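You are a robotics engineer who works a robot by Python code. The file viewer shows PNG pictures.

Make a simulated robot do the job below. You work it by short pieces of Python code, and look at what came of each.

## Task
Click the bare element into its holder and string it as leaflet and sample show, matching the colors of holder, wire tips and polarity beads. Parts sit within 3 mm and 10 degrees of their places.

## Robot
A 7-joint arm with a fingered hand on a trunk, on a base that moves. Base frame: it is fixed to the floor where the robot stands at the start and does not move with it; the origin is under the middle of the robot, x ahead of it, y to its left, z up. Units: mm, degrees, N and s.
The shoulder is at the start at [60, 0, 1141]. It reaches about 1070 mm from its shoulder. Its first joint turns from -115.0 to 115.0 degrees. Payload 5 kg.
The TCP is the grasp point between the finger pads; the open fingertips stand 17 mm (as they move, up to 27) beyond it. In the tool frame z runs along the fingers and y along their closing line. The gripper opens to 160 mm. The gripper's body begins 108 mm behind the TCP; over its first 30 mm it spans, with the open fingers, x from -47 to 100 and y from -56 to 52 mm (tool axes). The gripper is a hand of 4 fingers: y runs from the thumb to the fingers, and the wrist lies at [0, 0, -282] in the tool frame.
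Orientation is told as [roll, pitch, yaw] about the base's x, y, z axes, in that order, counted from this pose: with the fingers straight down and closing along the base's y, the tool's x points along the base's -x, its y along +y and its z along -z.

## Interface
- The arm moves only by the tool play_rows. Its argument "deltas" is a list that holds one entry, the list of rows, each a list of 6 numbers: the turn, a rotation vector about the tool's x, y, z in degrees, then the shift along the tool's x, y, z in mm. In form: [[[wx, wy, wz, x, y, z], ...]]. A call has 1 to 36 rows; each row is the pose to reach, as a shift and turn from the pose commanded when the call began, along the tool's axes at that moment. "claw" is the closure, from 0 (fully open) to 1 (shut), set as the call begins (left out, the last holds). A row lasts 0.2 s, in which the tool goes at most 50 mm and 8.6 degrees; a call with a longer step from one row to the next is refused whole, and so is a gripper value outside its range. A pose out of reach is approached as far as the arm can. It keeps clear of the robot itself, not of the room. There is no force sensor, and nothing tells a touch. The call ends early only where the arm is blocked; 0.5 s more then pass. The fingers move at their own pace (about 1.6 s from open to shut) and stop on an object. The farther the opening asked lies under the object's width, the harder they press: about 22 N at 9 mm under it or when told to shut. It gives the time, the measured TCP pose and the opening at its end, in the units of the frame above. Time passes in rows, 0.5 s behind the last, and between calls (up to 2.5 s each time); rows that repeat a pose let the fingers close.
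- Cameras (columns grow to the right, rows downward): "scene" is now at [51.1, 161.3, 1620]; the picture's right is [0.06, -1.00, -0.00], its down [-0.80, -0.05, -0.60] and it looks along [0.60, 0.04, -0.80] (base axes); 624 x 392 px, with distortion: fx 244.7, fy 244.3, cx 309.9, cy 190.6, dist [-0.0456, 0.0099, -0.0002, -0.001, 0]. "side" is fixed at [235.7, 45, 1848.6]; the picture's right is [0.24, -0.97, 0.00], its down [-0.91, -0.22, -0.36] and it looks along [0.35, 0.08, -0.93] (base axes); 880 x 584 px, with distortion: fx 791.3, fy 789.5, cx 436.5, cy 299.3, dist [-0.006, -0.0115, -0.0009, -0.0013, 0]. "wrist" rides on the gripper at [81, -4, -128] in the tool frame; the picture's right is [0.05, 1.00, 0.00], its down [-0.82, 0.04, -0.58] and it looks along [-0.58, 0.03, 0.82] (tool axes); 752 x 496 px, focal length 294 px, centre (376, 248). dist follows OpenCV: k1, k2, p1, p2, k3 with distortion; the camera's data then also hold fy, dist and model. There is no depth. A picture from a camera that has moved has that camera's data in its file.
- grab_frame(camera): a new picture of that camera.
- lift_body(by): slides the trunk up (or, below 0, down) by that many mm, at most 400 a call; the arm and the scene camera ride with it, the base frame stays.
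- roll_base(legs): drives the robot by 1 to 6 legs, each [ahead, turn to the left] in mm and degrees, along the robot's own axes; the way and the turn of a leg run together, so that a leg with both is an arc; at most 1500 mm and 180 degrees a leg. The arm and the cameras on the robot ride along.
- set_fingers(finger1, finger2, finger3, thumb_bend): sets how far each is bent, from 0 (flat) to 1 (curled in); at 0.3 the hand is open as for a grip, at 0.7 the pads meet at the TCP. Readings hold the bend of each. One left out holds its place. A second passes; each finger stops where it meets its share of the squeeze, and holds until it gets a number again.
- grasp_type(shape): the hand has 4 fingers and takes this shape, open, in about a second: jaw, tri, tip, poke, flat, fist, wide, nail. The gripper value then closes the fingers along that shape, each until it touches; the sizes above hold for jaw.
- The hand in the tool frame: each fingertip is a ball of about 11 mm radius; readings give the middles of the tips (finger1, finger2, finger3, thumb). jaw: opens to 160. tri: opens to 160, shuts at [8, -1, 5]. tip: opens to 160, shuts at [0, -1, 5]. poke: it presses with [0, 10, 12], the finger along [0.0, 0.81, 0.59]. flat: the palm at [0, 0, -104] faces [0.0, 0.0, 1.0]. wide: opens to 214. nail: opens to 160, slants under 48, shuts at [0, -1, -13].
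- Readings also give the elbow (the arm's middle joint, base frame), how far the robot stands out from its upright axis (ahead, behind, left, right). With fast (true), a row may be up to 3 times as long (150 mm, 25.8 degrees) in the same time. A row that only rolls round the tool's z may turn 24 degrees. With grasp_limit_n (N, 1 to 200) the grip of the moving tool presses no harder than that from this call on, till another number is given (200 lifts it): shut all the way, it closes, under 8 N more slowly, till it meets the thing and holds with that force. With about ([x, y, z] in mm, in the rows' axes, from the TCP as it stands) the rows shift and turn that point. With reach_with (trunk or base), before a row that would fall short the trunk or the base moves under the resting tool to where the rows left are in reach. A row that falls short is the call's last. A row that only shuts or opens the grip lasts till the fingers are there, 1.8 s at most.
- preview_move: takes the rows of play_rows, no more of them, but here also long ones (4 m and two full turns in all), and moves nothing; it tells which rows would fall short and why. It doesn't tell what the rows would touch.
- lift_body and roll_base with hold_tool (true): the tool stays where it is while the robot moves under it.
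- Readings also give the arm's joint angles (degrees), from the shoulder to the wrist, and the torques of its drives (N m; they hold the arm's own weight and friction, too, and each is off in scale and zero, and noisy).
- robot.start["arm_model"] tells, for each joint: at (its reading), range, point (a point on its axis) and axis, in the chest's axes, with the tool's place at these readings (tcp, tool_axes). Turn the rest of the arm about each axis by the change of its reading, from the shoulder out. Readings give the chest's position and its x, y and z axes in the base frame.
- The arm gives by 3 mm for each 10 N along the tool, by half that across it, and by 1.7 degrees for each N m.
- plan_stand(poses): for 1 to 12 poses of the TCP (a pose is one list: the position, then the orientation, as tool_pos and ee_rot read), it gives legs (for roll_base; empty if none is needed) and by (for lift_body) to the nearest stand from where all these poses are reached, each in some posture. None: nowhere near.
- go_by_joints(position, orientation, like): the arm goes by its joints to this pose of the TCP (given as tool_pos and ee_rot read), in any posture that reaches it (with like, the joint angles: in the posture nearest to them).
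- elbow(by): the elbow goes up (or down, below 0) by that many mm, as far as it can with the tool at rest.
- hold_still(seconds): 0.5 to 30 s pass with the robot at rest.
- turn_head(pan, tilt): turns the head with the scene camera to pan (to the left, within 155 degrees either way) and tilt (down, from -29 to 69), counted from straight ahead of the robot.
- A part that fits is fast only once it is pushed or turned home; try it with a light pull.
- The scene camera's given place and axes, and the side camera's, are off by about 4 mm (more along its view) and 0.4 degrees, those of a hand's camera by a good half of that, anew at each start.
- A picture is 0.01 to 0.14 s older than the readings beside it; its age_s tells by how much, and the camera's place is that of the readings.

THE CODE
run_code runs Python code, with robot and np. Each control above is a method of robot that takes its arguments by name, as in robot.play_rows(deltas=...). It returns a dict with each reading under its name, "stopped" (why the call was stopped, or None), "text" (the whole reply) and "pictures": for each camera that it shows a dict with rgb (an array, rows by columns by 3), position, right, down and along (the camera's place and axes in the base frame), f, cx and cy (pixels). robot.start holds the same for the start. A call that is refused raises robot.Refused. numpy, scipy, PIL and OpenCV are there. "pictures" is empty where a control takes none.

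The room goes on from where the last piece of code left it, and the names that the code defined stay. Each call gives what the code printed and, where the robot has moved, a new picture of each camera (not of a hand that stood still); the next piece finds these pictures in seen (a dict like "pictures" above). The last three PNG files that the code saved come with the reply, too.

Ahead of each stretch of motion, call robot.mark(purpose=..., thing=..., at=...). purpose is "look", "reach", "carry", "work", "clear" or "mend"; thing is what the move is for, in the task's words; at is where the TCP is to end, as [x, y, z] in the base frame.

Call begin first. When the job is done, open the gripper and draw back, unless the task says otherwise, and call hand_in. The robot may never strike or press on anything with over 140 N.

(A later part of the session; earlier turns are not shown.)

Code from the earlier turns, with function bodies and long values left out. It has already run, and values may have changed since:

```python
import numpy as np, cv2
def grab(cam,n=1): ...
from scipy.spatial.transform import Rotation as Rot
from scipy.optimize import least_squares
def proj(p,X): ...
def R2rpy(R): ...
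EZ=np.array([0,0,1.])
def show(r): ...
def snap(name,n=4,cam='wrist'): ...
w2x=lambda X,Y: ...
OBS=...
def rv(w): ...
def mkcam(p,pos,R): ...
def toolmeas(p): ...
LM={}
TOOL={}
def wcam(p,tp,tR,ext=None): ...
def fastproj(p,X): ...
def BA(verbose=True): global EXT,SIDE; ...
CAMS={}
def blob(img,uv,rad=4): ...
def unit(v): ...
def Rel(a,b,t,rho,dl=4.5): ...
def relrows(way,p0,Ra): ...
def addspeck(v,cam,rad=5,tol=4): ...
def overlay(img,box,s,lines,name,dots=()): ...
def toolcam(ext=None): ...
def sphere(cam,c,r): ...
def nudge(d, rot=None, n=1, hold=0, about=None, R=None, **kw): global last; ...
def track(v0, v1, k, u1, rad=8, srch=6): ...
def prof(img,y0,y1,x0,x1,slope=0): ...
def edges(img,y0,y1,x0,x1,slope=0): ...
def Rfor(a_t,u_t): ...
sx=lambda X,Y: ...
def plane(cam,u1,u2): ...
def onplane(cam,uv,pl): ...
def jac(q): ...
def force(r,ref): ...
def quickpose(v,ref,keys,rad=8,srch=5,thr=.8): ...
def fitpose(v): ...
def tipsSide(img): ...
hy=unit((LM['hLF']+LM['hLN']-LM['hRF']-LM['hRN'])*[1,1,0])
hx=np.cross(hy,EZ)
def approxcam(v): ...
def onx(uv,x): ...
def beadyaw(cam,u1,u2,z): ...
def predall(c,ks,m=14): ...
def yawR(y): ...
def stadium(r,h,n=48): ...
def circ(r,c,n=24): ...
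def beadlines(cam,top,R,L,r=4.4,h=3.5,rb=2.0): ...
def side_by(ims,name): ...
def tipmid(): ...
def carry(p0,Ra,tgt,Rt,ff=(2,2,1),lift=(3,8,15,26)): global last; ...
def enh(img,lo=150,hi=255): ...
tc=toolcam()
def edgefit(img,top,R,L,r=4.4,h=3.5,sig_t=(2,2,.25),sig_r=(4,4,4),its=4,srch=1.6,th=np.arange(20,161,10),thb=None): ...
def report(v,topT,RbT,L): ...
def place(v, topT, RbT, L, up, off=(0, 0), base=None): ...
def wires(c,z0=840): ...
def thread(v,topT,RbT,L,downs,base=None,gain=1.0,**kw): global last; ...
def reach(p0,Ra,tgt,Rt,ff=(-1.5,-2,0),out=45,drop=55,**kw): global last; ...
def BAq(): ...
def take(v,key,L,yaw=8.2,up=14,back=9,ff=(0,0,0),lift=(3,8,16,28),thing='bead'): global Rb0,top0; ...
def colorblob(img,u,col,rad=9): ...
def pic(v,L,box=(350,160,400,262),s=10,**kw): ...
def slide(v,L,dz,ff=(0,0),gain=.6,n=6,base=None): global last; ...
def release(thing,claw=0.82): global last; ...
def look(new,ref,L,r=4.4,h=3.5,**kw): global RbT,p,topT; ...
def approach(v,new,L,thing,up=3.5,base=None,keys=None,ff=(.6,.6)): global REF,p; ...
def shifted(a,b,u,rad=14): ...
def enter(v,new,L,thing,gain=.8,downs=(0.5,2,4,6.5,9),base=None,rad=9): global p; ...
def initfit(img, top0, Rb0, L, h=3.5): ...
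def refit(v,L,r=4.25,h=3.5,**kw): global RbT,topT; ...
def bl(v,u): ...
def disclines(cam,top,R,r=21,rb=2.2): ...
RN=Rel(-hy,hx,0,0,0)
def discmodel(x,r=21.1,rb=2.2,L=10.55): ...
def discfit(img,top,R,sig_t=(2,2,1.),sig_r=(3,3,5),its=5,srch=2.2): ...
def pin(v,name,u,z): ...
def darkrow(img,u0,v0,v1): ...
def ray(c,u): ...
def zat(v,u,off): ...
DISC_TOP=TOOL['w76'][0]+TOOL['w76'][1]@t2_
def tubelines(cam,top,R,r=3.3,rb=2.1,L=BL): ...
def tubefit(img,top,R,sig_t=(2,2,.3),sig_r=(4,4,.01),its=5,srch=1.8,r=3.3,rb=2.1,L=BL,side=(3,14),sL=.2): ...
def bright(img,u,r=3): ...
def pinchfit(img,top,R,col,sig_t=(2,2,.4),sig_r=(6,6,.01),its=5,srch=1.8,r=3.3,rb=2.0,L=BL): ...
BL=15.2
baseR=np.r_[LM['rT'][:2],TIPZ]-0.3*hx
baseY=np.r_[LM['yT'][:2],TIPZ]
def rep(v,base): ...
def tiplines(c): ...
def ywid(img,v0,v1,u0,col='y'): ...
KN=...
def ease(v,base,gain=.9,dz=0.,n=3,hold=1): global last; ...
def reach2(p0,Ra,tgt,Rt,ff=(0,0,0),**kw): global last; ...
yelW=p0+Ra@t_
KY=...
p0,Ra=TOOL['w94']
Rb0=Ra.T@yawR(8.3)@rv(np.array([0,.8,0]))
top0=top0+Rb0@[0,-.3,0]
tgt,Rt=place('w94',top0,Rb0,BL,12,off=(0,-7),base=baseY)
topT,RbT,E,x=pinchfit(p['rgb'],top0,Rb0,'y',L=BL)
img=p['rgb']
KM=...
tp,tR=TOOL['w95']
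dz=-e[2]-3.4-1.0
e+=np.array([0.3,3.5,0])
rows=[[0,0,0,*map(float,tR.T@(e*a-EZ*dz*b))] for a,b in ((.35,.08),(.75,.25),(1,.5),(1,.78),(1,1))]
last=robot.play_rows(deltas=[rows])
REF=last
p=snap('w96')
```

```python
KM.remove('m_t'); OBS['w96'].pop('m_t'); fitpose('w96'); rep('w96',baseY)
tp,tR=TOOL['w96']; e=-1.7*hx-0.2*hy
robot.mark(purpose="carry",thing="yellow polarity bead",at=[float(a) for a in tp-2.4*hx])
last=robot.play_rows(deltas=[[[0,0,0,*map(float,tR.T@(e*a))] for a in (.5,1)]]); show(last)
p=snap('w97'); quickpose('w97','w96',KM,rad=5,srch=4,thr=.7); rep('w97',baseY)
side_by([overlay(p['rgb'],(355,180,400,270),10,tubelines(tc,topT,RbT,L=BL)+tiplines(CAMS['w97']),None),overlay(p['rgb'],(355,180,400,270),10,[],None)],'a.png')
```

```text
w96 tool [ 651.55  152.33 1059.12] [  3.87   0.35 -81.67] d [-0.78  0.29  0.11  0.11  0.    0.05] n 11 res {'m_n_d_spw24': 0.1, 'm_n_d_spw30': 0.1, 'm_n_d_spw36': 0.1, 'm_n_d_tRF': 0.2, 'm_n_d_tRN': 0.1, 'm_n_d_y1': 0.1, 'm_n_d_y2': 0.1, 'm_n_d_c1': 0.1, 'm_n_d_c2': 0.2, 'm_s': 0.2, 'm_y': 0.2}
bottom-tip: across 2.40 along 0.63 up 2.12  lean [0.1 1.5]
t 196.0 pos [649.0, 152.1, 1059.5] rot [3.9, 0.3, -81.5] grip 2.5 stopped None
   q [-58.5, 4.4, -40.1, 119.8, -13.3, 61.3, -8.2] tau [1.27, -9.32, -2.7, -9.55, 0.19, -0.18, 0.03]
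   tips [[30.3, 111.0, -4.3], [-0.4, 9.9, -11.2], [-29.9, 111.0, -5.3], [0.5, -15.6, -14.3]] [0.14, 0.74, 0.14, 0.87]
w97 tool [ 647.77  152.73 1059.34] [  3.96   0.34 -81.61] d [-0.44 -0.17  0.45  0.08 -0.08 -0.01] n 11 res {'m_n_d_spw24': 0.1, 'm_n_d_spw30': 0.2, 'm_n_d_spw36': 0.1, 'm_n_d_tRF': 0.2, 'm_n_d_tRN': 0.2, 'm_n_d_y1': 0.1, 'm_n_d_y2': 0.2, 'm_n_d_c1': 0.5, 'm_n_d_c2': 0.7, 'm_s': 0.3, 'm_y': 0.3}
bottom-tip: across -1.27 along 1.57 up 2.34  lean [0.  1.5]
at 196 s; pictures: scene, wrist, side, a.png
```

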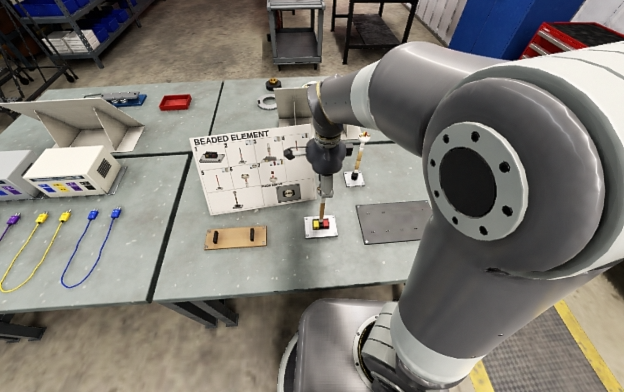

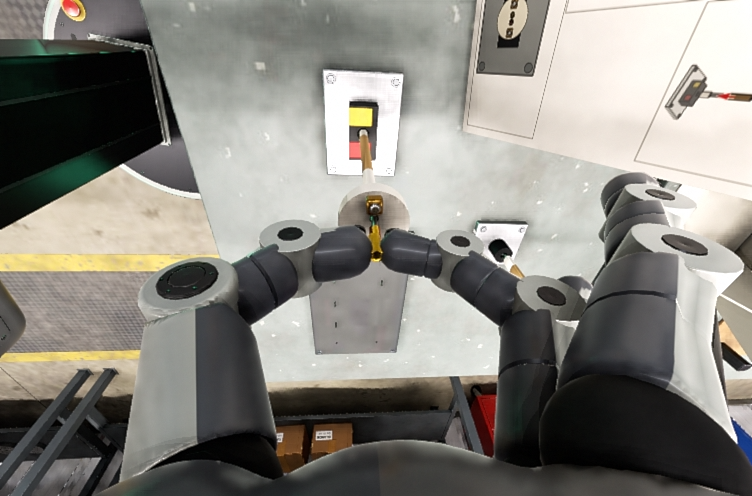

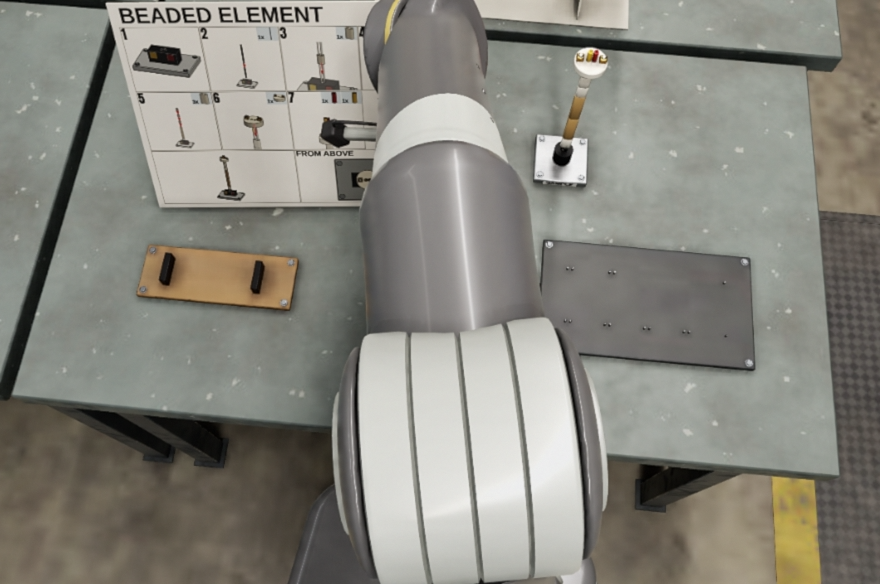

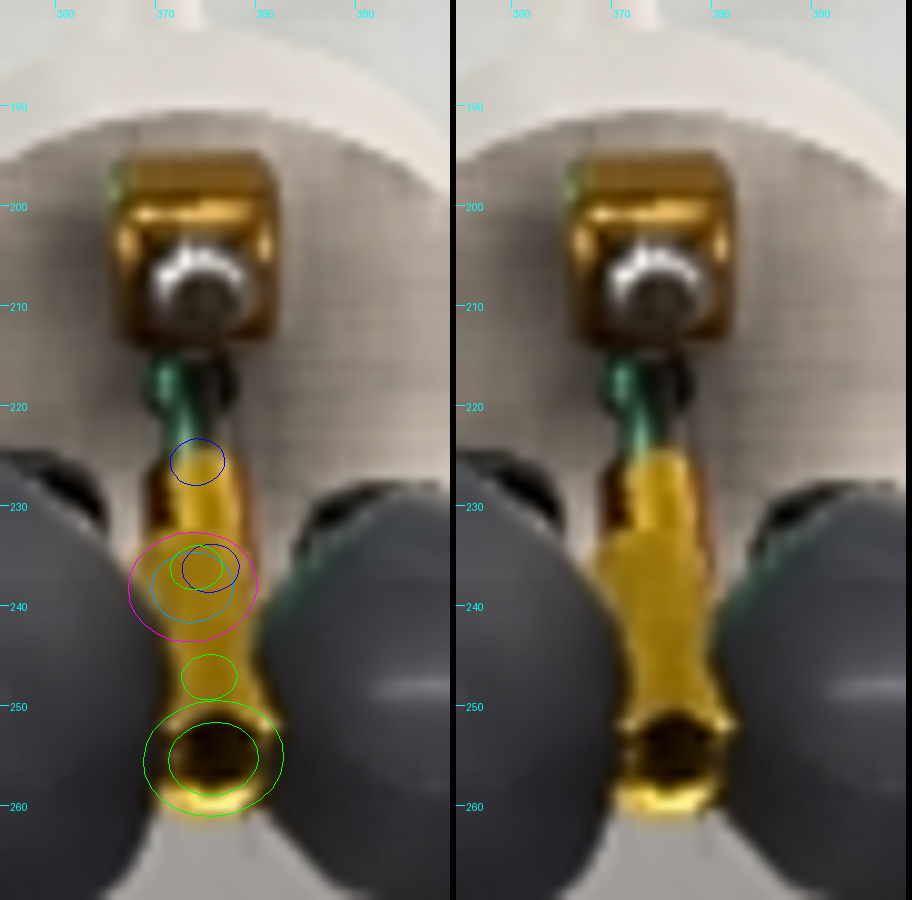

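```python
REF=last; tp,tR=TOOL['w97']; e=0.05*hx-0.35*hy
robot.mark(purpose="work",thing="yellow polarity bead",at=[float(a) for a in tp+hx-hy-5.3*EZ])
last=robot.play_rows(deltas=[[[0,0,0,*map(float,tR.T@(e-EZ*z))] for z in (.9,1.9,3.3,5.0)]]); show(last); print('F',force(last,REF))
p=snap('w98'); quickpose('w98','w97',KM,rad=5,srch=4,thr=.7); rep('w98',baseY)
t_,R_,E,x=pinchfit(p['rgb'],topT,RbT,'y',L=BL); print(x)
side_by([overlay(p['rgb'],(355,180,400,270),10,tubelines(tc,topT,RbT,L=BL)+tiplines(CAMS['w98']),None),overlay(p['rgb'],(355,180,400,270),10,[],None)],'a.png')
```

```text
t 197.3 pos [649.4, 149.9, 1052.6] rot [3.7, 0.4, -81.6] grip 1.2 stopped None
   q [-58.0, 5.0, -40.1, 120.2, -12.4, 60.4, -8.6] tau [0.35, -10.13, -1.99, -8.78, 0.07, -0.17, 0.05]
   tips [[30.3, 111.0, -4.3], [0.0, 8.1, -12.1], [-30.4, 110.3, -4.1], [0.4, -14.7, -14.5]] [0.14, 0.75, 0.14, 0.87]
F [ 0.48 -0.02  0.39]
w98 tool [ 649.09  150.1  1053.04] [  3.79   0.36 -81.66] d [ 0.02  0.1   0.65  0.02  0.   -0.  ] n 11 res {'m_n_d_spw24': 0.4, 'm_n_d_spw30': 0.3, 'm_n_d_spw36': 0.1, 'm_n_d_tRF': 0.1, 'm_n_d_tRN': 0.1, 'm_n_d_y1': 0.2, 'm_n_d_y2': 0.2, 'm_n_d_c1': 0.2, 'm_n_d_c2': 0.8, 'm_s': 0.4, 'm_y': 0.5}
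bottom-tip: across -0.34 along -1.23 up -3.96  lean [0.2 1.4]
[ 0.4  -0.04  0.04  4.55  0.24  0.    0.03  0.63]
at 197 s; pictures: scene, wrist, side, a.png
```

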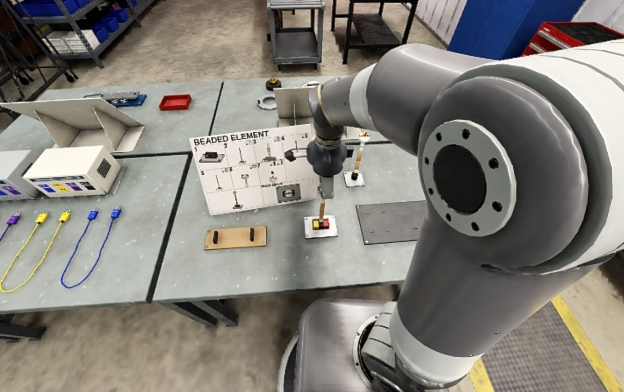

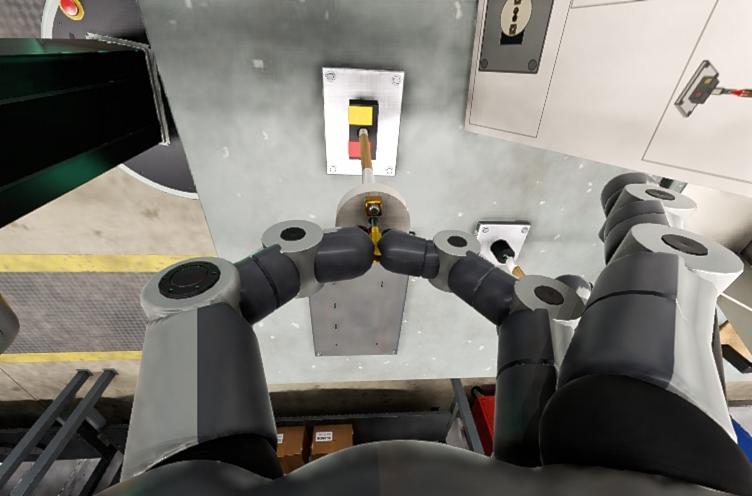

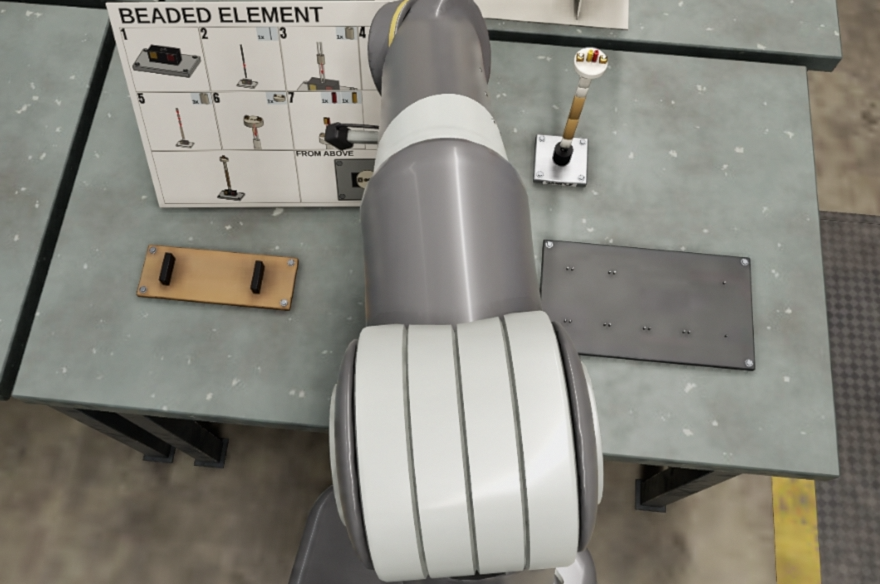

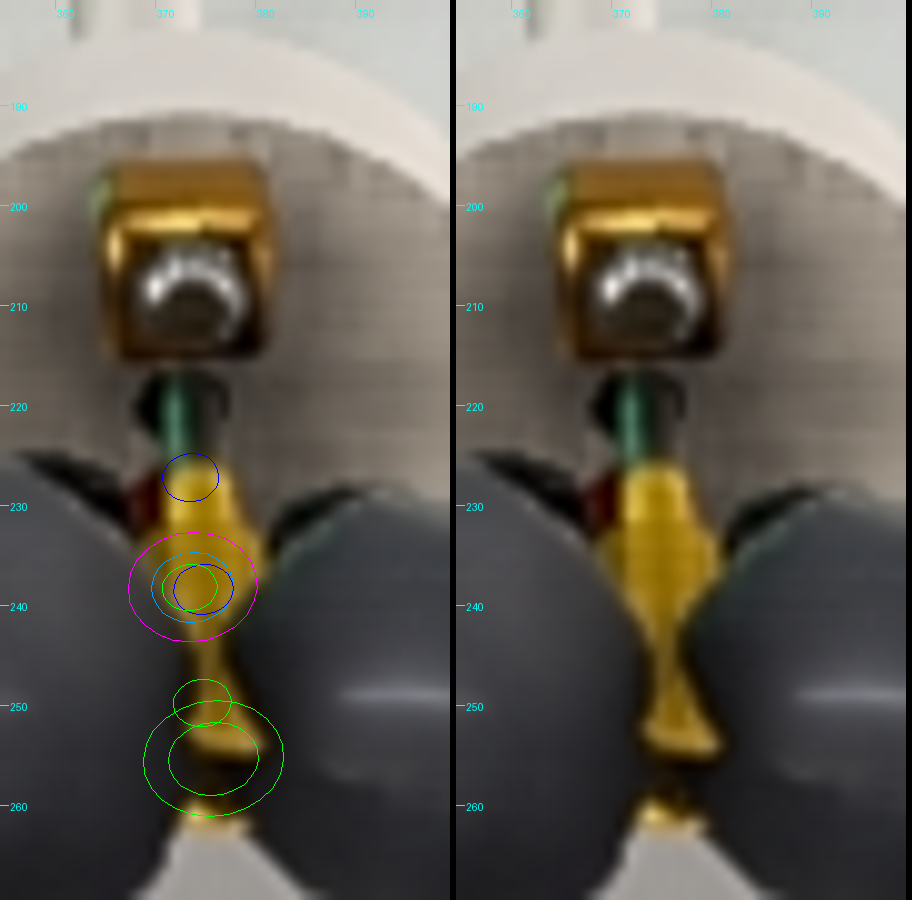

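```python
tp,tR=TOOL['w98']; e=0.9*hy+0.2*hx
robot.mark(purpose="work",thing="yellow polarity bead",at=[float(a) for a in tp+e-6*EZ])
last=robot.play_rows(deltas=[[[0,0,0,*map(float,tR.T@(e-EZ*z))] for z in (1.5,3.8,6)]]); show(last); print('F',force(last,REF))
p=snap('w99'); quickpose('w99','w98',KM,rad=5,srch=4,thr=.7); rep('w99',baseY)
side_by([overlay(p['rgb'],(355,180,400,270),10,tubelines(tc,topT,RbT,L=BL)+tiplines(CAMS['w99']),None),overlay(enh(p['rgb'],0,170),(355,180,400,270),10,[],None)],'a.png')
```

```text
t 198.5 pos [648.9, 151.9, 1049.9] rot [4.0, 0.4, -81.7] grip 2.1 stopped None
   q [-58.4, 5.3, -39.8, 120.5, -12.2, 59.6, -7.8] tau [1.06, -8.45, -1.26, -7.57, 0.35, 0.07, 0.07]
   tips [[30.5, 112.2, -4.9], [-0.3, 8.2, -13.0], [-29.7, 110.9, -3.5], [-0.3, -15.7, -14.2]] [0.13, 0.75, 0.14, 0.86]
F [ 1.03 -0.77  4.05]
w99 tool [ 648.58  152.25 1048.25] [  3.91   0.32 -81.63] d [-0.3  -0.28  0.45 -0.03  0.05  0.02] n 9 res {'m_n_d_spw30': 0.1, 'm_n_d_spw36': 0.1, 'm_n_d_tRF': 0.3, 'm_n_d_tRN': 0.3, 'm_n_d_y1': 0.1, 'm_n_d_y2': 0.3, 'm_n_d_c1': 0.4, 'm_n_d_c2': 0.5, 'm_s': 0.0}
bottom-tip: across -0.55 along 0.98 up -8.75  lean [0.  1.5]
at 199 s; pictures: scene, wrist, side, a.png
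```

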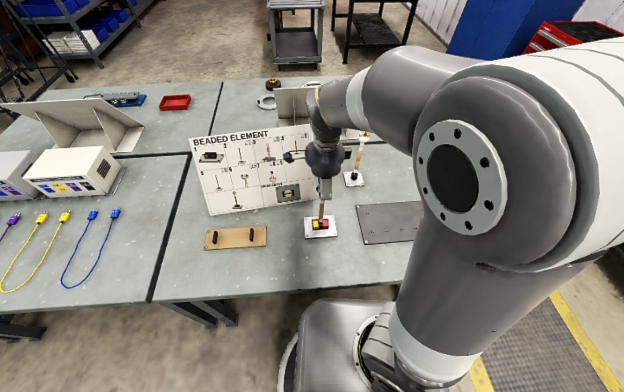

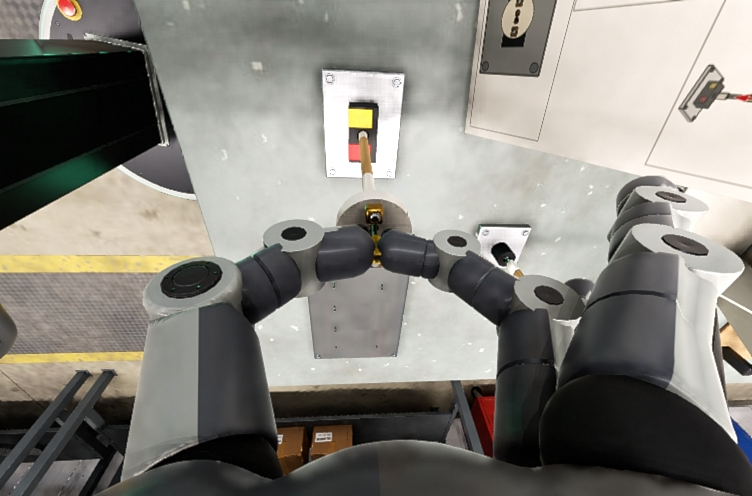

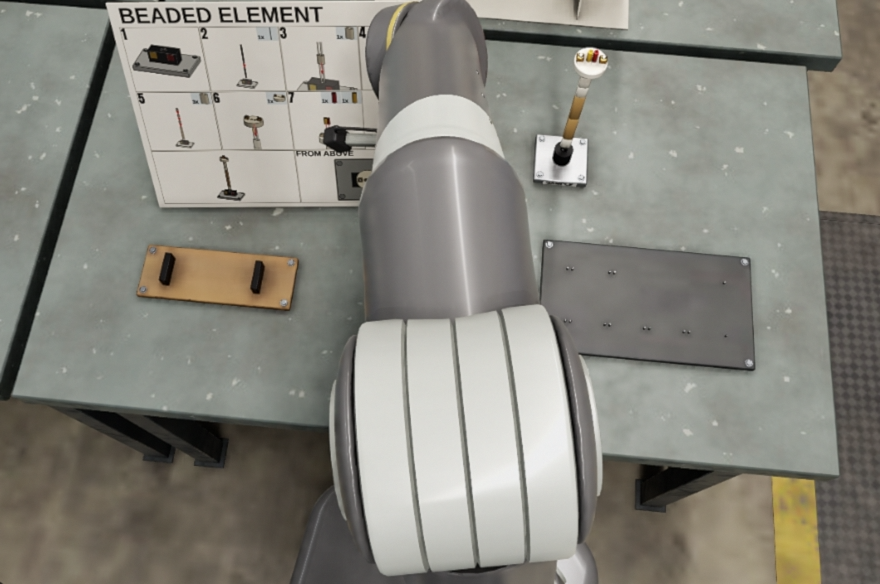

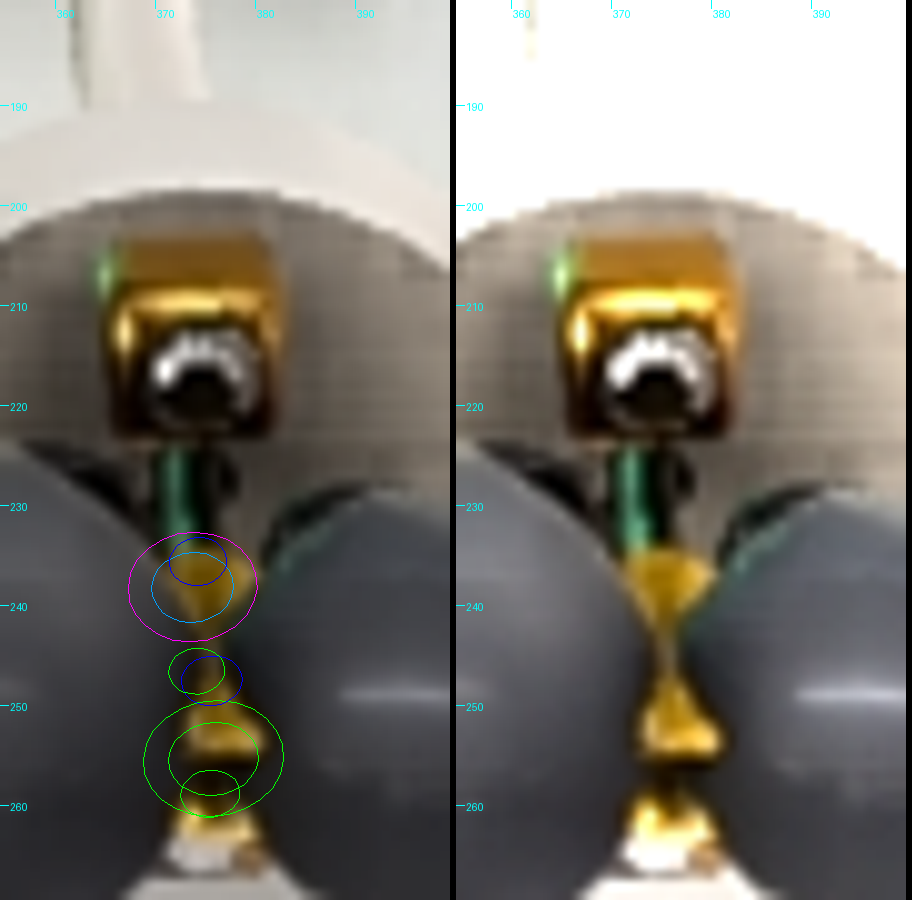

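```python
release("yellow polarity bead",claw=0.8)
p=snap('w100'); quickpose('w100','w99',KM,rad=5,srch=4,thr=.7); c=CAMS['w100']; p0,Ra=TOOL['w100']
L_=[]
for b in (baseY,baseR): L_+=tubelines(tc,Ra.T@(np.r_[b[:2],DISC_TOP[2]+BL]-p0),Ra.T@yawR(8.3),L=BL)
side_by([overlay(p['rgb'],(350,190,405,280),10,L_+tiplines(c),None),overlay(enh(p['rgb'],0,220),(350,190,405,280),10,[],None)],'a.png')
```

```text
t 200.0 pos [649.5, 150.7, 1046.7] rot [3.9, 0.2, -81.7] grip 30.9 stopped None
   q [-57.5, 5.7, -40.0, 120.6, -11.3, 59.3, -9.2] tau [0.41, -10.5, -1.92, -8.98, -0.06, -0.35, 0.09]
   tips [[30.1, 124.8, -14.6], [0.2, 26.7, -11.2], [-29.7, 125.0, -15.0], [-0.3, -27.4, -14.7]] [0.01, 0.67, 0.02, 0.52]
w100 tool [ 648.73  151.44 1047.61] [  3.84   0.36 -81.7 ] d [-0.3   0.63  0.57  0.09  0.02 -0.  ] n 9 res {'m_n_d_spw30': 0.2, 'm_n_d_spw36': 0.1, 'm_n_d_tRF': 0.4, 'm_n_d_tRN': 0.4, 'm_n_d_y1': 0.2, 'm_n_d_y2': 0.6, 'm_n_d_c1': 0.4, 'm_n_d_c2': 0.7, 'm_s': 0.1}
at 200 s; pictures: scene, wrist, side, a.png
```

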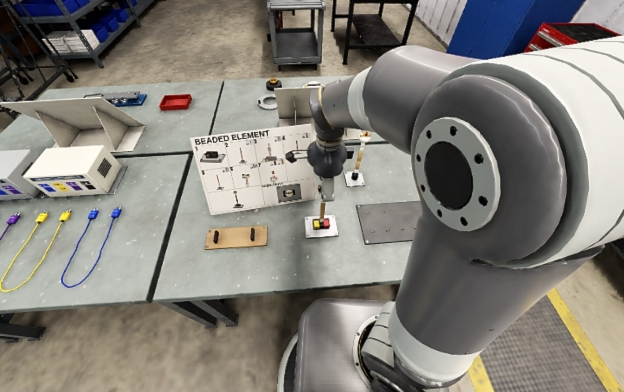

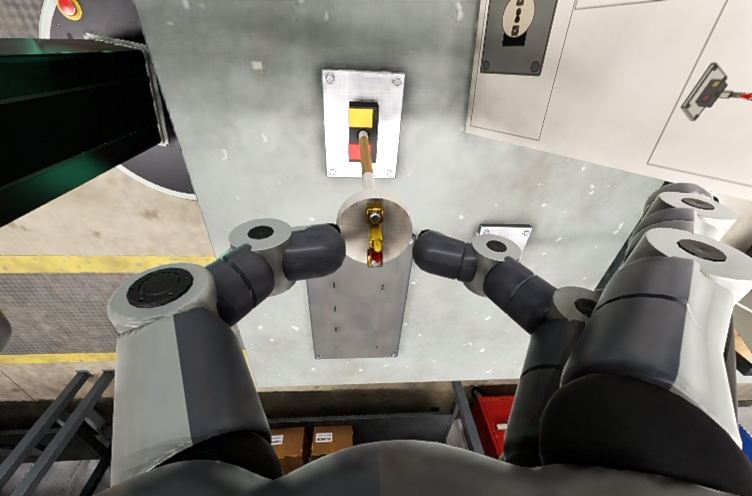

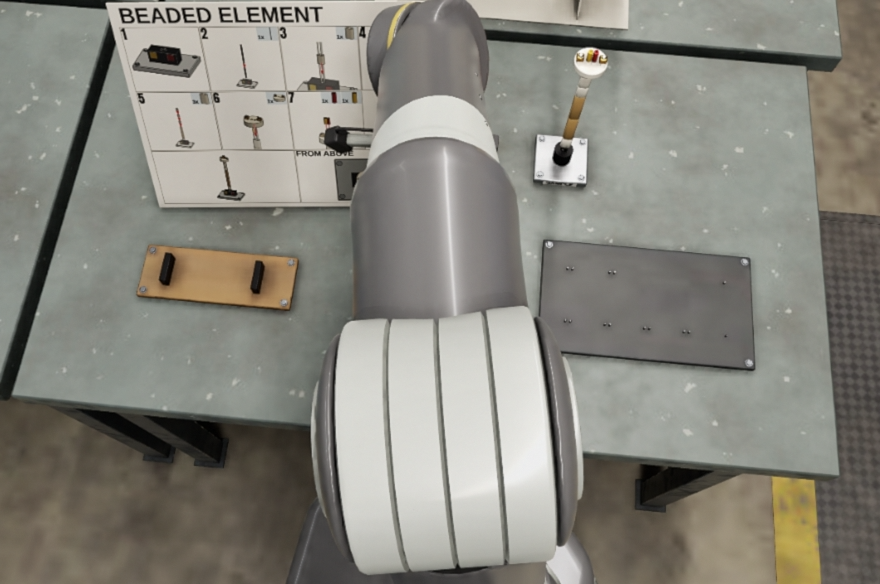

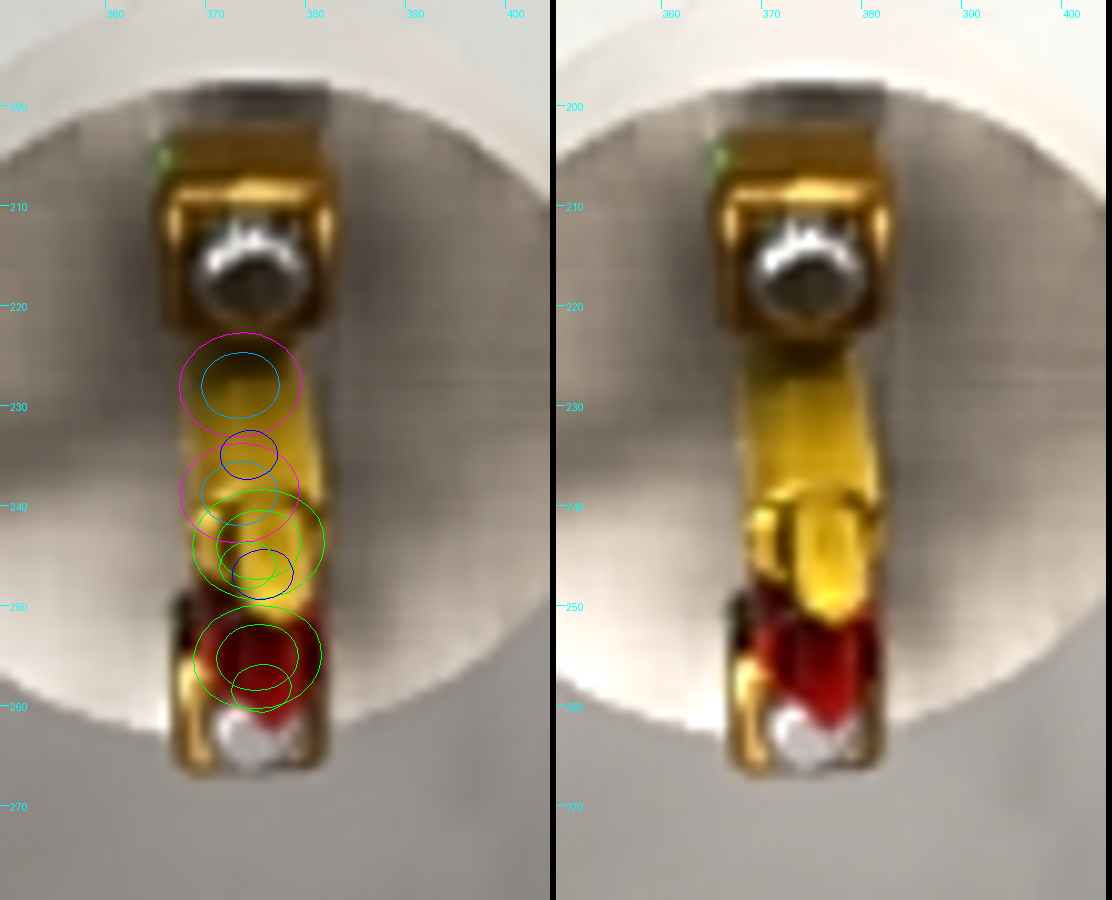

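```python
tgt=np.array([640.,-190.,1030.])
robot.mark(purpose="clear",thing="beaded element",at=[float(a) for a in tgt])
c1=p0+[0,0,110]-hy*20; c2=tgt+[0,130,70]
s=np.linspace(0,1,400)[:,None]; Bz=(1-s)**3*p0+3*(1-s)**2*s*c1+3*(1-s)*s*s*c2+s**3*tgt
Lc=np.r_[0,np.cumsum(np.linalg.norm(np.diff(Bz,axis=0),axis=1))]
n=int(np.ceil(Lc[-1]/44))+2; v=np.ones(n); v[0]=.45; v[1]=.8; v[-1]=.3; v[-2]=.65; u=np.cumsum(v)/v.sum()
w=np.degrees(Rot.from_matrix(Ra.T@RN).as_rotvec())
rows=[[float(a) for a in np.r_[w*x,Ra.T@(np.array([np.interp(x*Lc[-1],Lc,Bz[:,i]) for i in range(3)])-p0)]] for x in u]
print(np.round([Ra@np.array(r[3:]) for r in rows[:4]],0))
last=robot.play_rows(deltas=[rows],claw=0); show(last)
s=grab('side',6); sc=grab('scene',6)
side_by([overlay(s['rgb'],(385,180,485,325),6,[],None),overlay(s['rgb'],(525,40,625,185),6,[],None)],'a.png')
side_by([overlay(sc['rgb'],(295,125,380,245),8,[],None),overlay(s['rgb'],(290,85,445,210),7,[],None)],'b.png')
```

```text
[[   0.   -5.   18.]
 [   0.  -26.   44.]
 [  -1.  -65.   59.]
 [  -2. -106.   61.]]
t 203.2 pos [641.6, -190.4, 1030.0] rot [0.4, -0.2, -81.5] grip 159.6 stopped None
   q [-26.7, 15.3, -58.6, 117.8, -0.4, 63.4, -66.5] tau [0.86, -9.64, -5.04, -8.69, -0.01, -0.17, 0.08]
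   tips [[30.1, 124.8, -14.6], [-0.1, 90.3, 5.3], [-29.7, 125.0, -15.0], [0.3, -92.7, 4.7]] [0.01, 0.3, 0.02, 0.3]
at 203 s; pictures: scene, wrist, side, a.png, b.png
```

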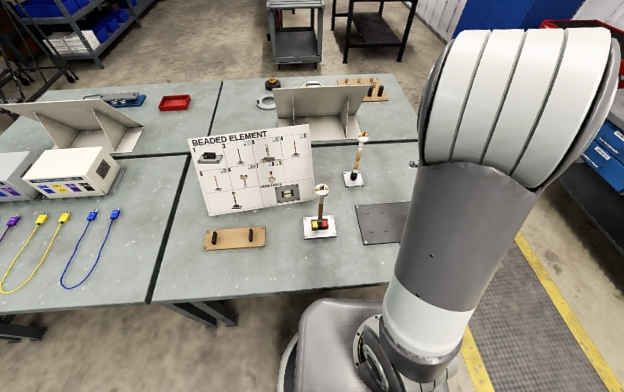

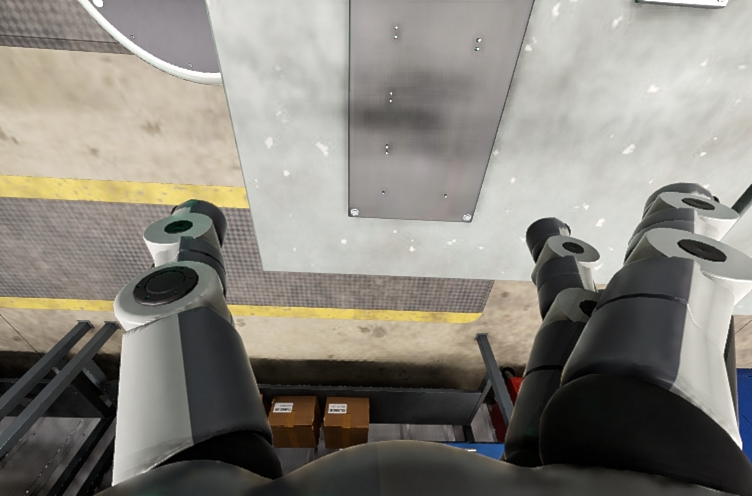

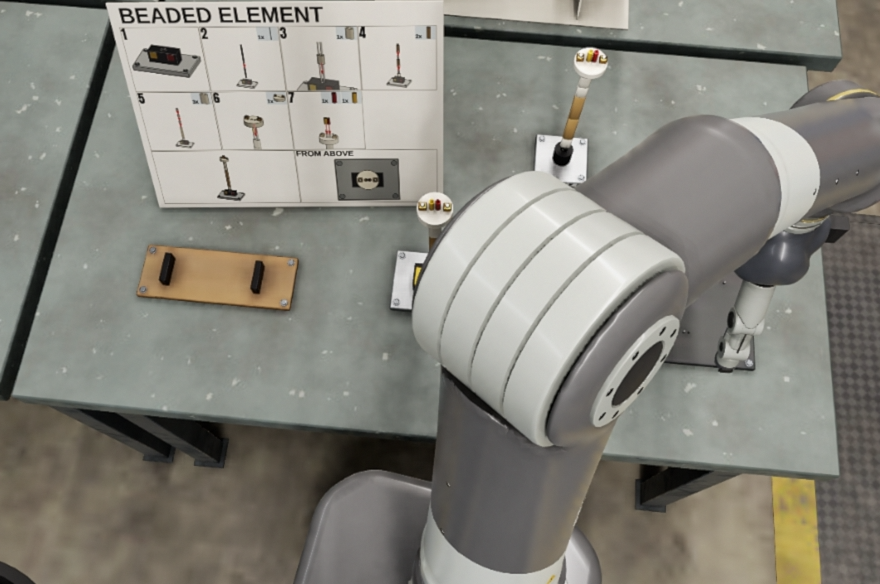

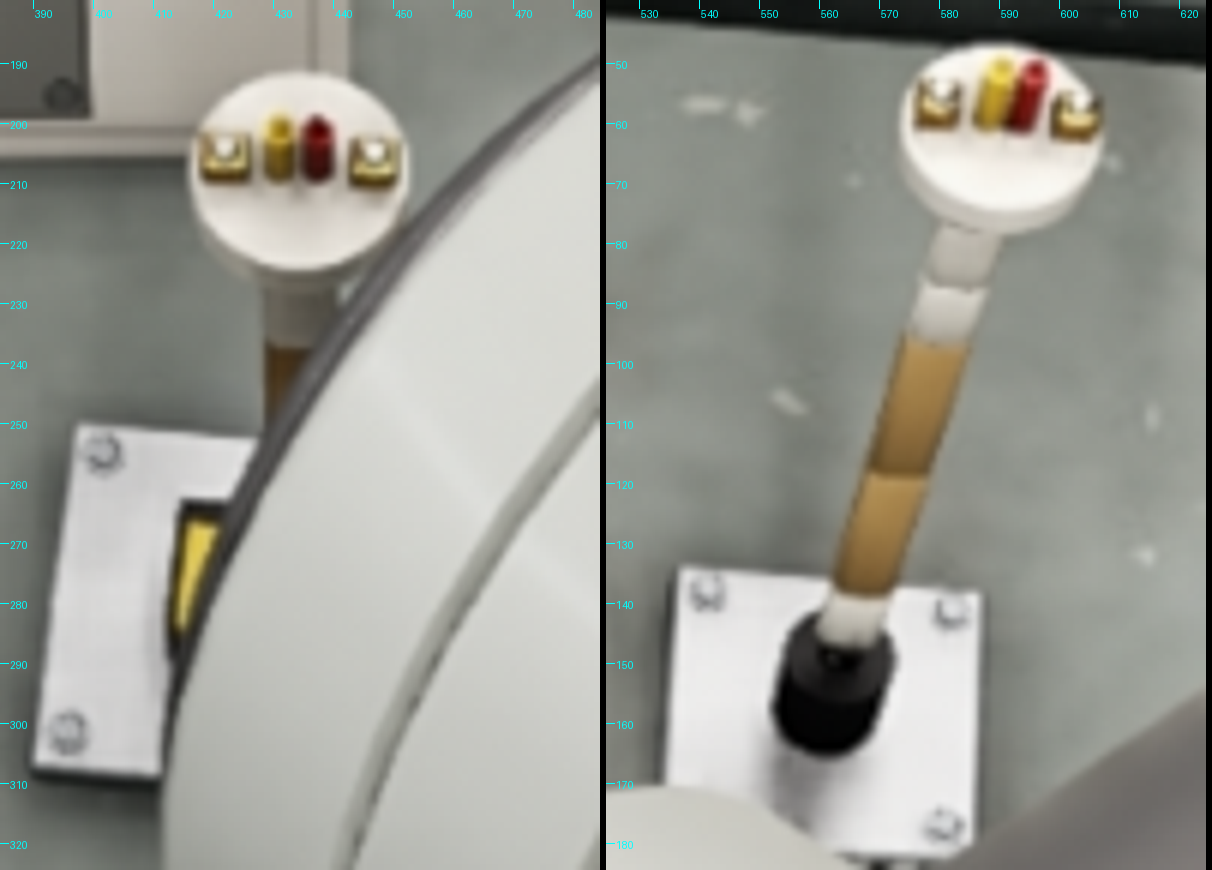

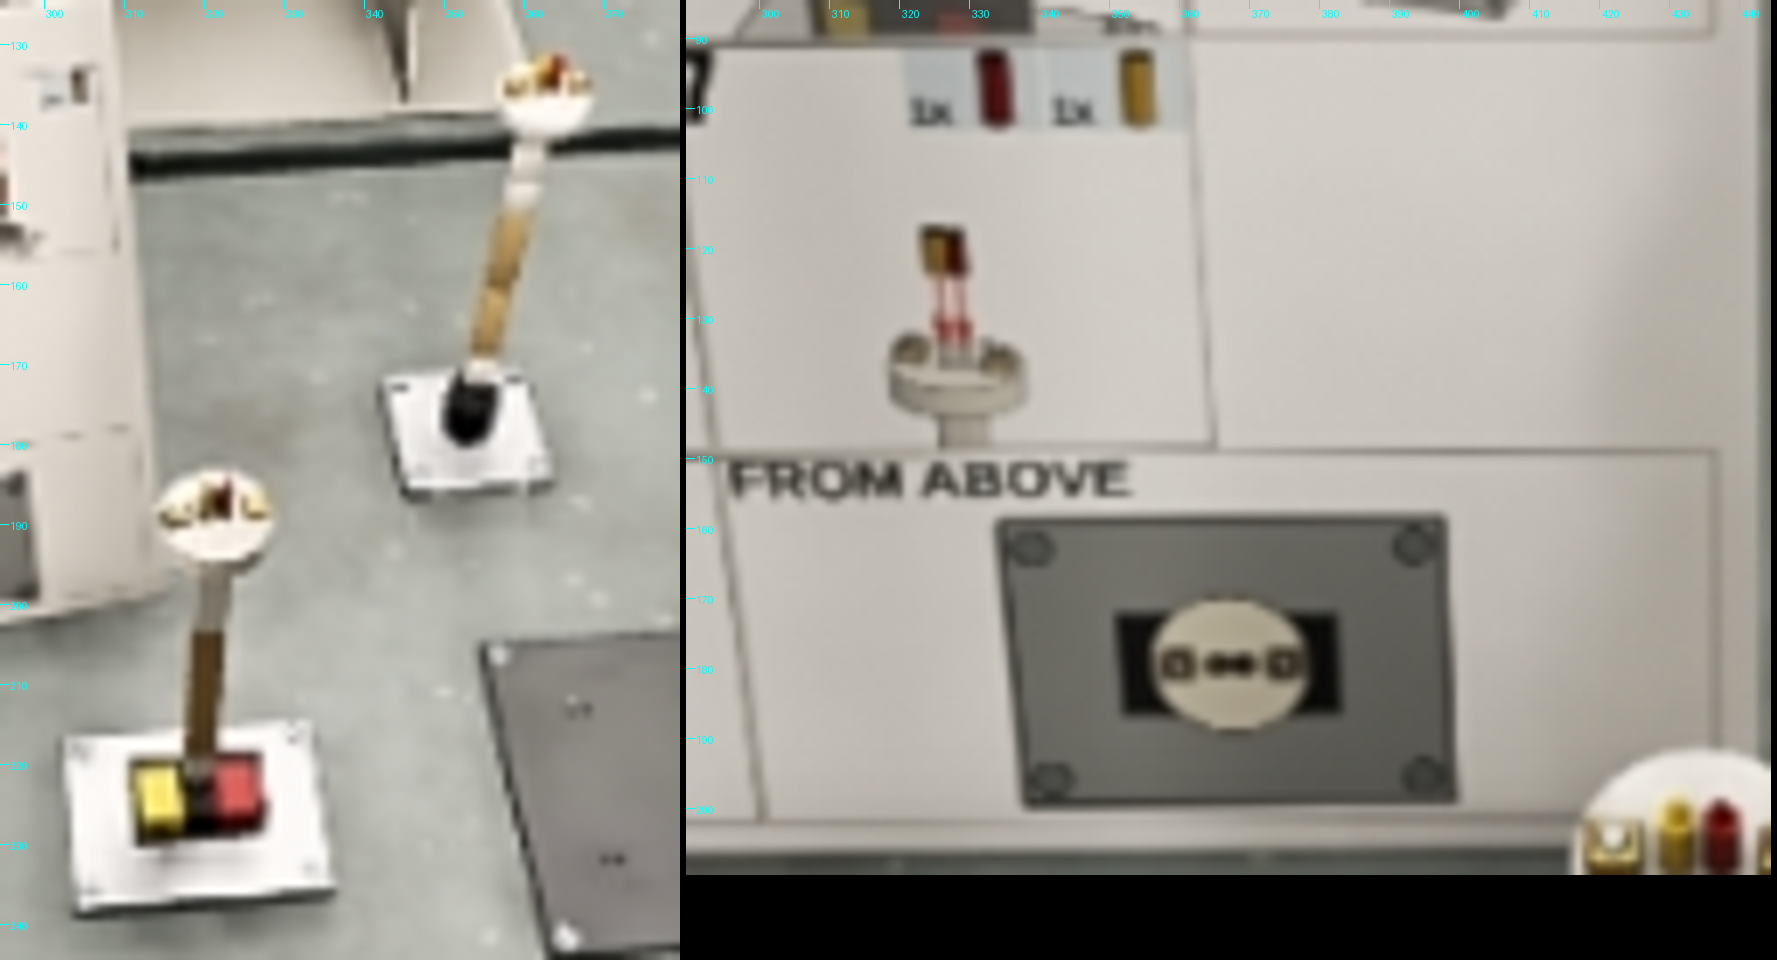

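```python
cs=CAMS['s0']
from scipy.optimize import minimize_scalar
def zon(xy,u): return minimize_scalar(lambda z:np.sum((np.array(proj(cs,np.r_[xy,z]))-u)**2),bounds=(800,1100),method='bounded').x
def xyat(u,z): return least_squares(lambda q:np.array(proj(cs,np.r_[q,z]))-u,[800,50]).x
sxy=xyat(np.array([590.4,60.6]),DISC_TOP[2]); print('sample axis if its disc is at my height',sxy, 'its socket centre at z',zon(sxy,np.array([563.3,149.3])))
mxy=DISC_TOP[:2]; print('my disc',proj(cs,DISC_TOP),'seen (434.2,207.8)')
def near(xy): d=cs['position'][:2]-xy; return xy+4.3*hx*np.sign(d@hx)
print('sample borders',[round(zon(near(sxy),np.array(u)),1) for u in ((565,146.8),(566.7,138.8),(572.8,118.6),(579,96.6),(582,87.3))])
print('my tan/white border',round(zon(near(mxy),np.array([433.5,236.5])),1))
print('tips: sample',round(zon(sxy,np.array([593.7,50.3])),1),'mine',round(zon(mxy,np.array([434.3,199.6])),1))
```

```text
sample axis if its disc is at my height [892.69   6.55] its socket centre at z 830.6815880526899
my disc [433.8 207.1] seen (434.2,207.8)
Traceback (most recent call last):
  File "code134", line 8, in <module>
    print('sample borders',[round(zon(near(sxy),np.array(u)),1) for u in ((565,146.8),(566.7,138.8),(572.8,118.6),(579,96.6),(582,87.3))])
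                                      ~~~~^^^^^
  File "code134", line 7, in near
    def near(xy): d=cs['position'][:2]-xy; return xy+4.3*hx*np.sign(d@hx)
                                                                    ~^~~
ValueError: matmul: Input operand 1 has a mismatch in its core dimension 0, with gufunc signature (n?,k),(k,m?)->(n?,m?) (size 3 is different from 2)
at 203 s; pictures: none, as the robot has not moved
```

```python
def near(xy): return xy-4.3*hx[:2]
print('sample borders',[round(zon(near(sxy),np.array(u)),1) for u in ((565,146.8),(566.7,138.8),(572.8,118.6),(579,96.6),(582,87.3))])
print('my tan/white border',round(zon(near(mxy),np.array([433.5,236.5])),1))
print('tips: sample',round(zon(sxy,np.array([593.7,50.3])),1),'mine',round(zon(mxy,np.array([434.3,199.6])),1))
```

```text
sample borders [np.float64(844.8), np.float64(865.9), np.float64(917.5), np.float64(968.6), np.float64(989.1)]
my tan/white border 969.3
tips: sample 1058.8 mine 1057.0
at 203 s; pictures: none, as the robot has not moved
```

Request:
hand_in()

```text
Handed in.
```

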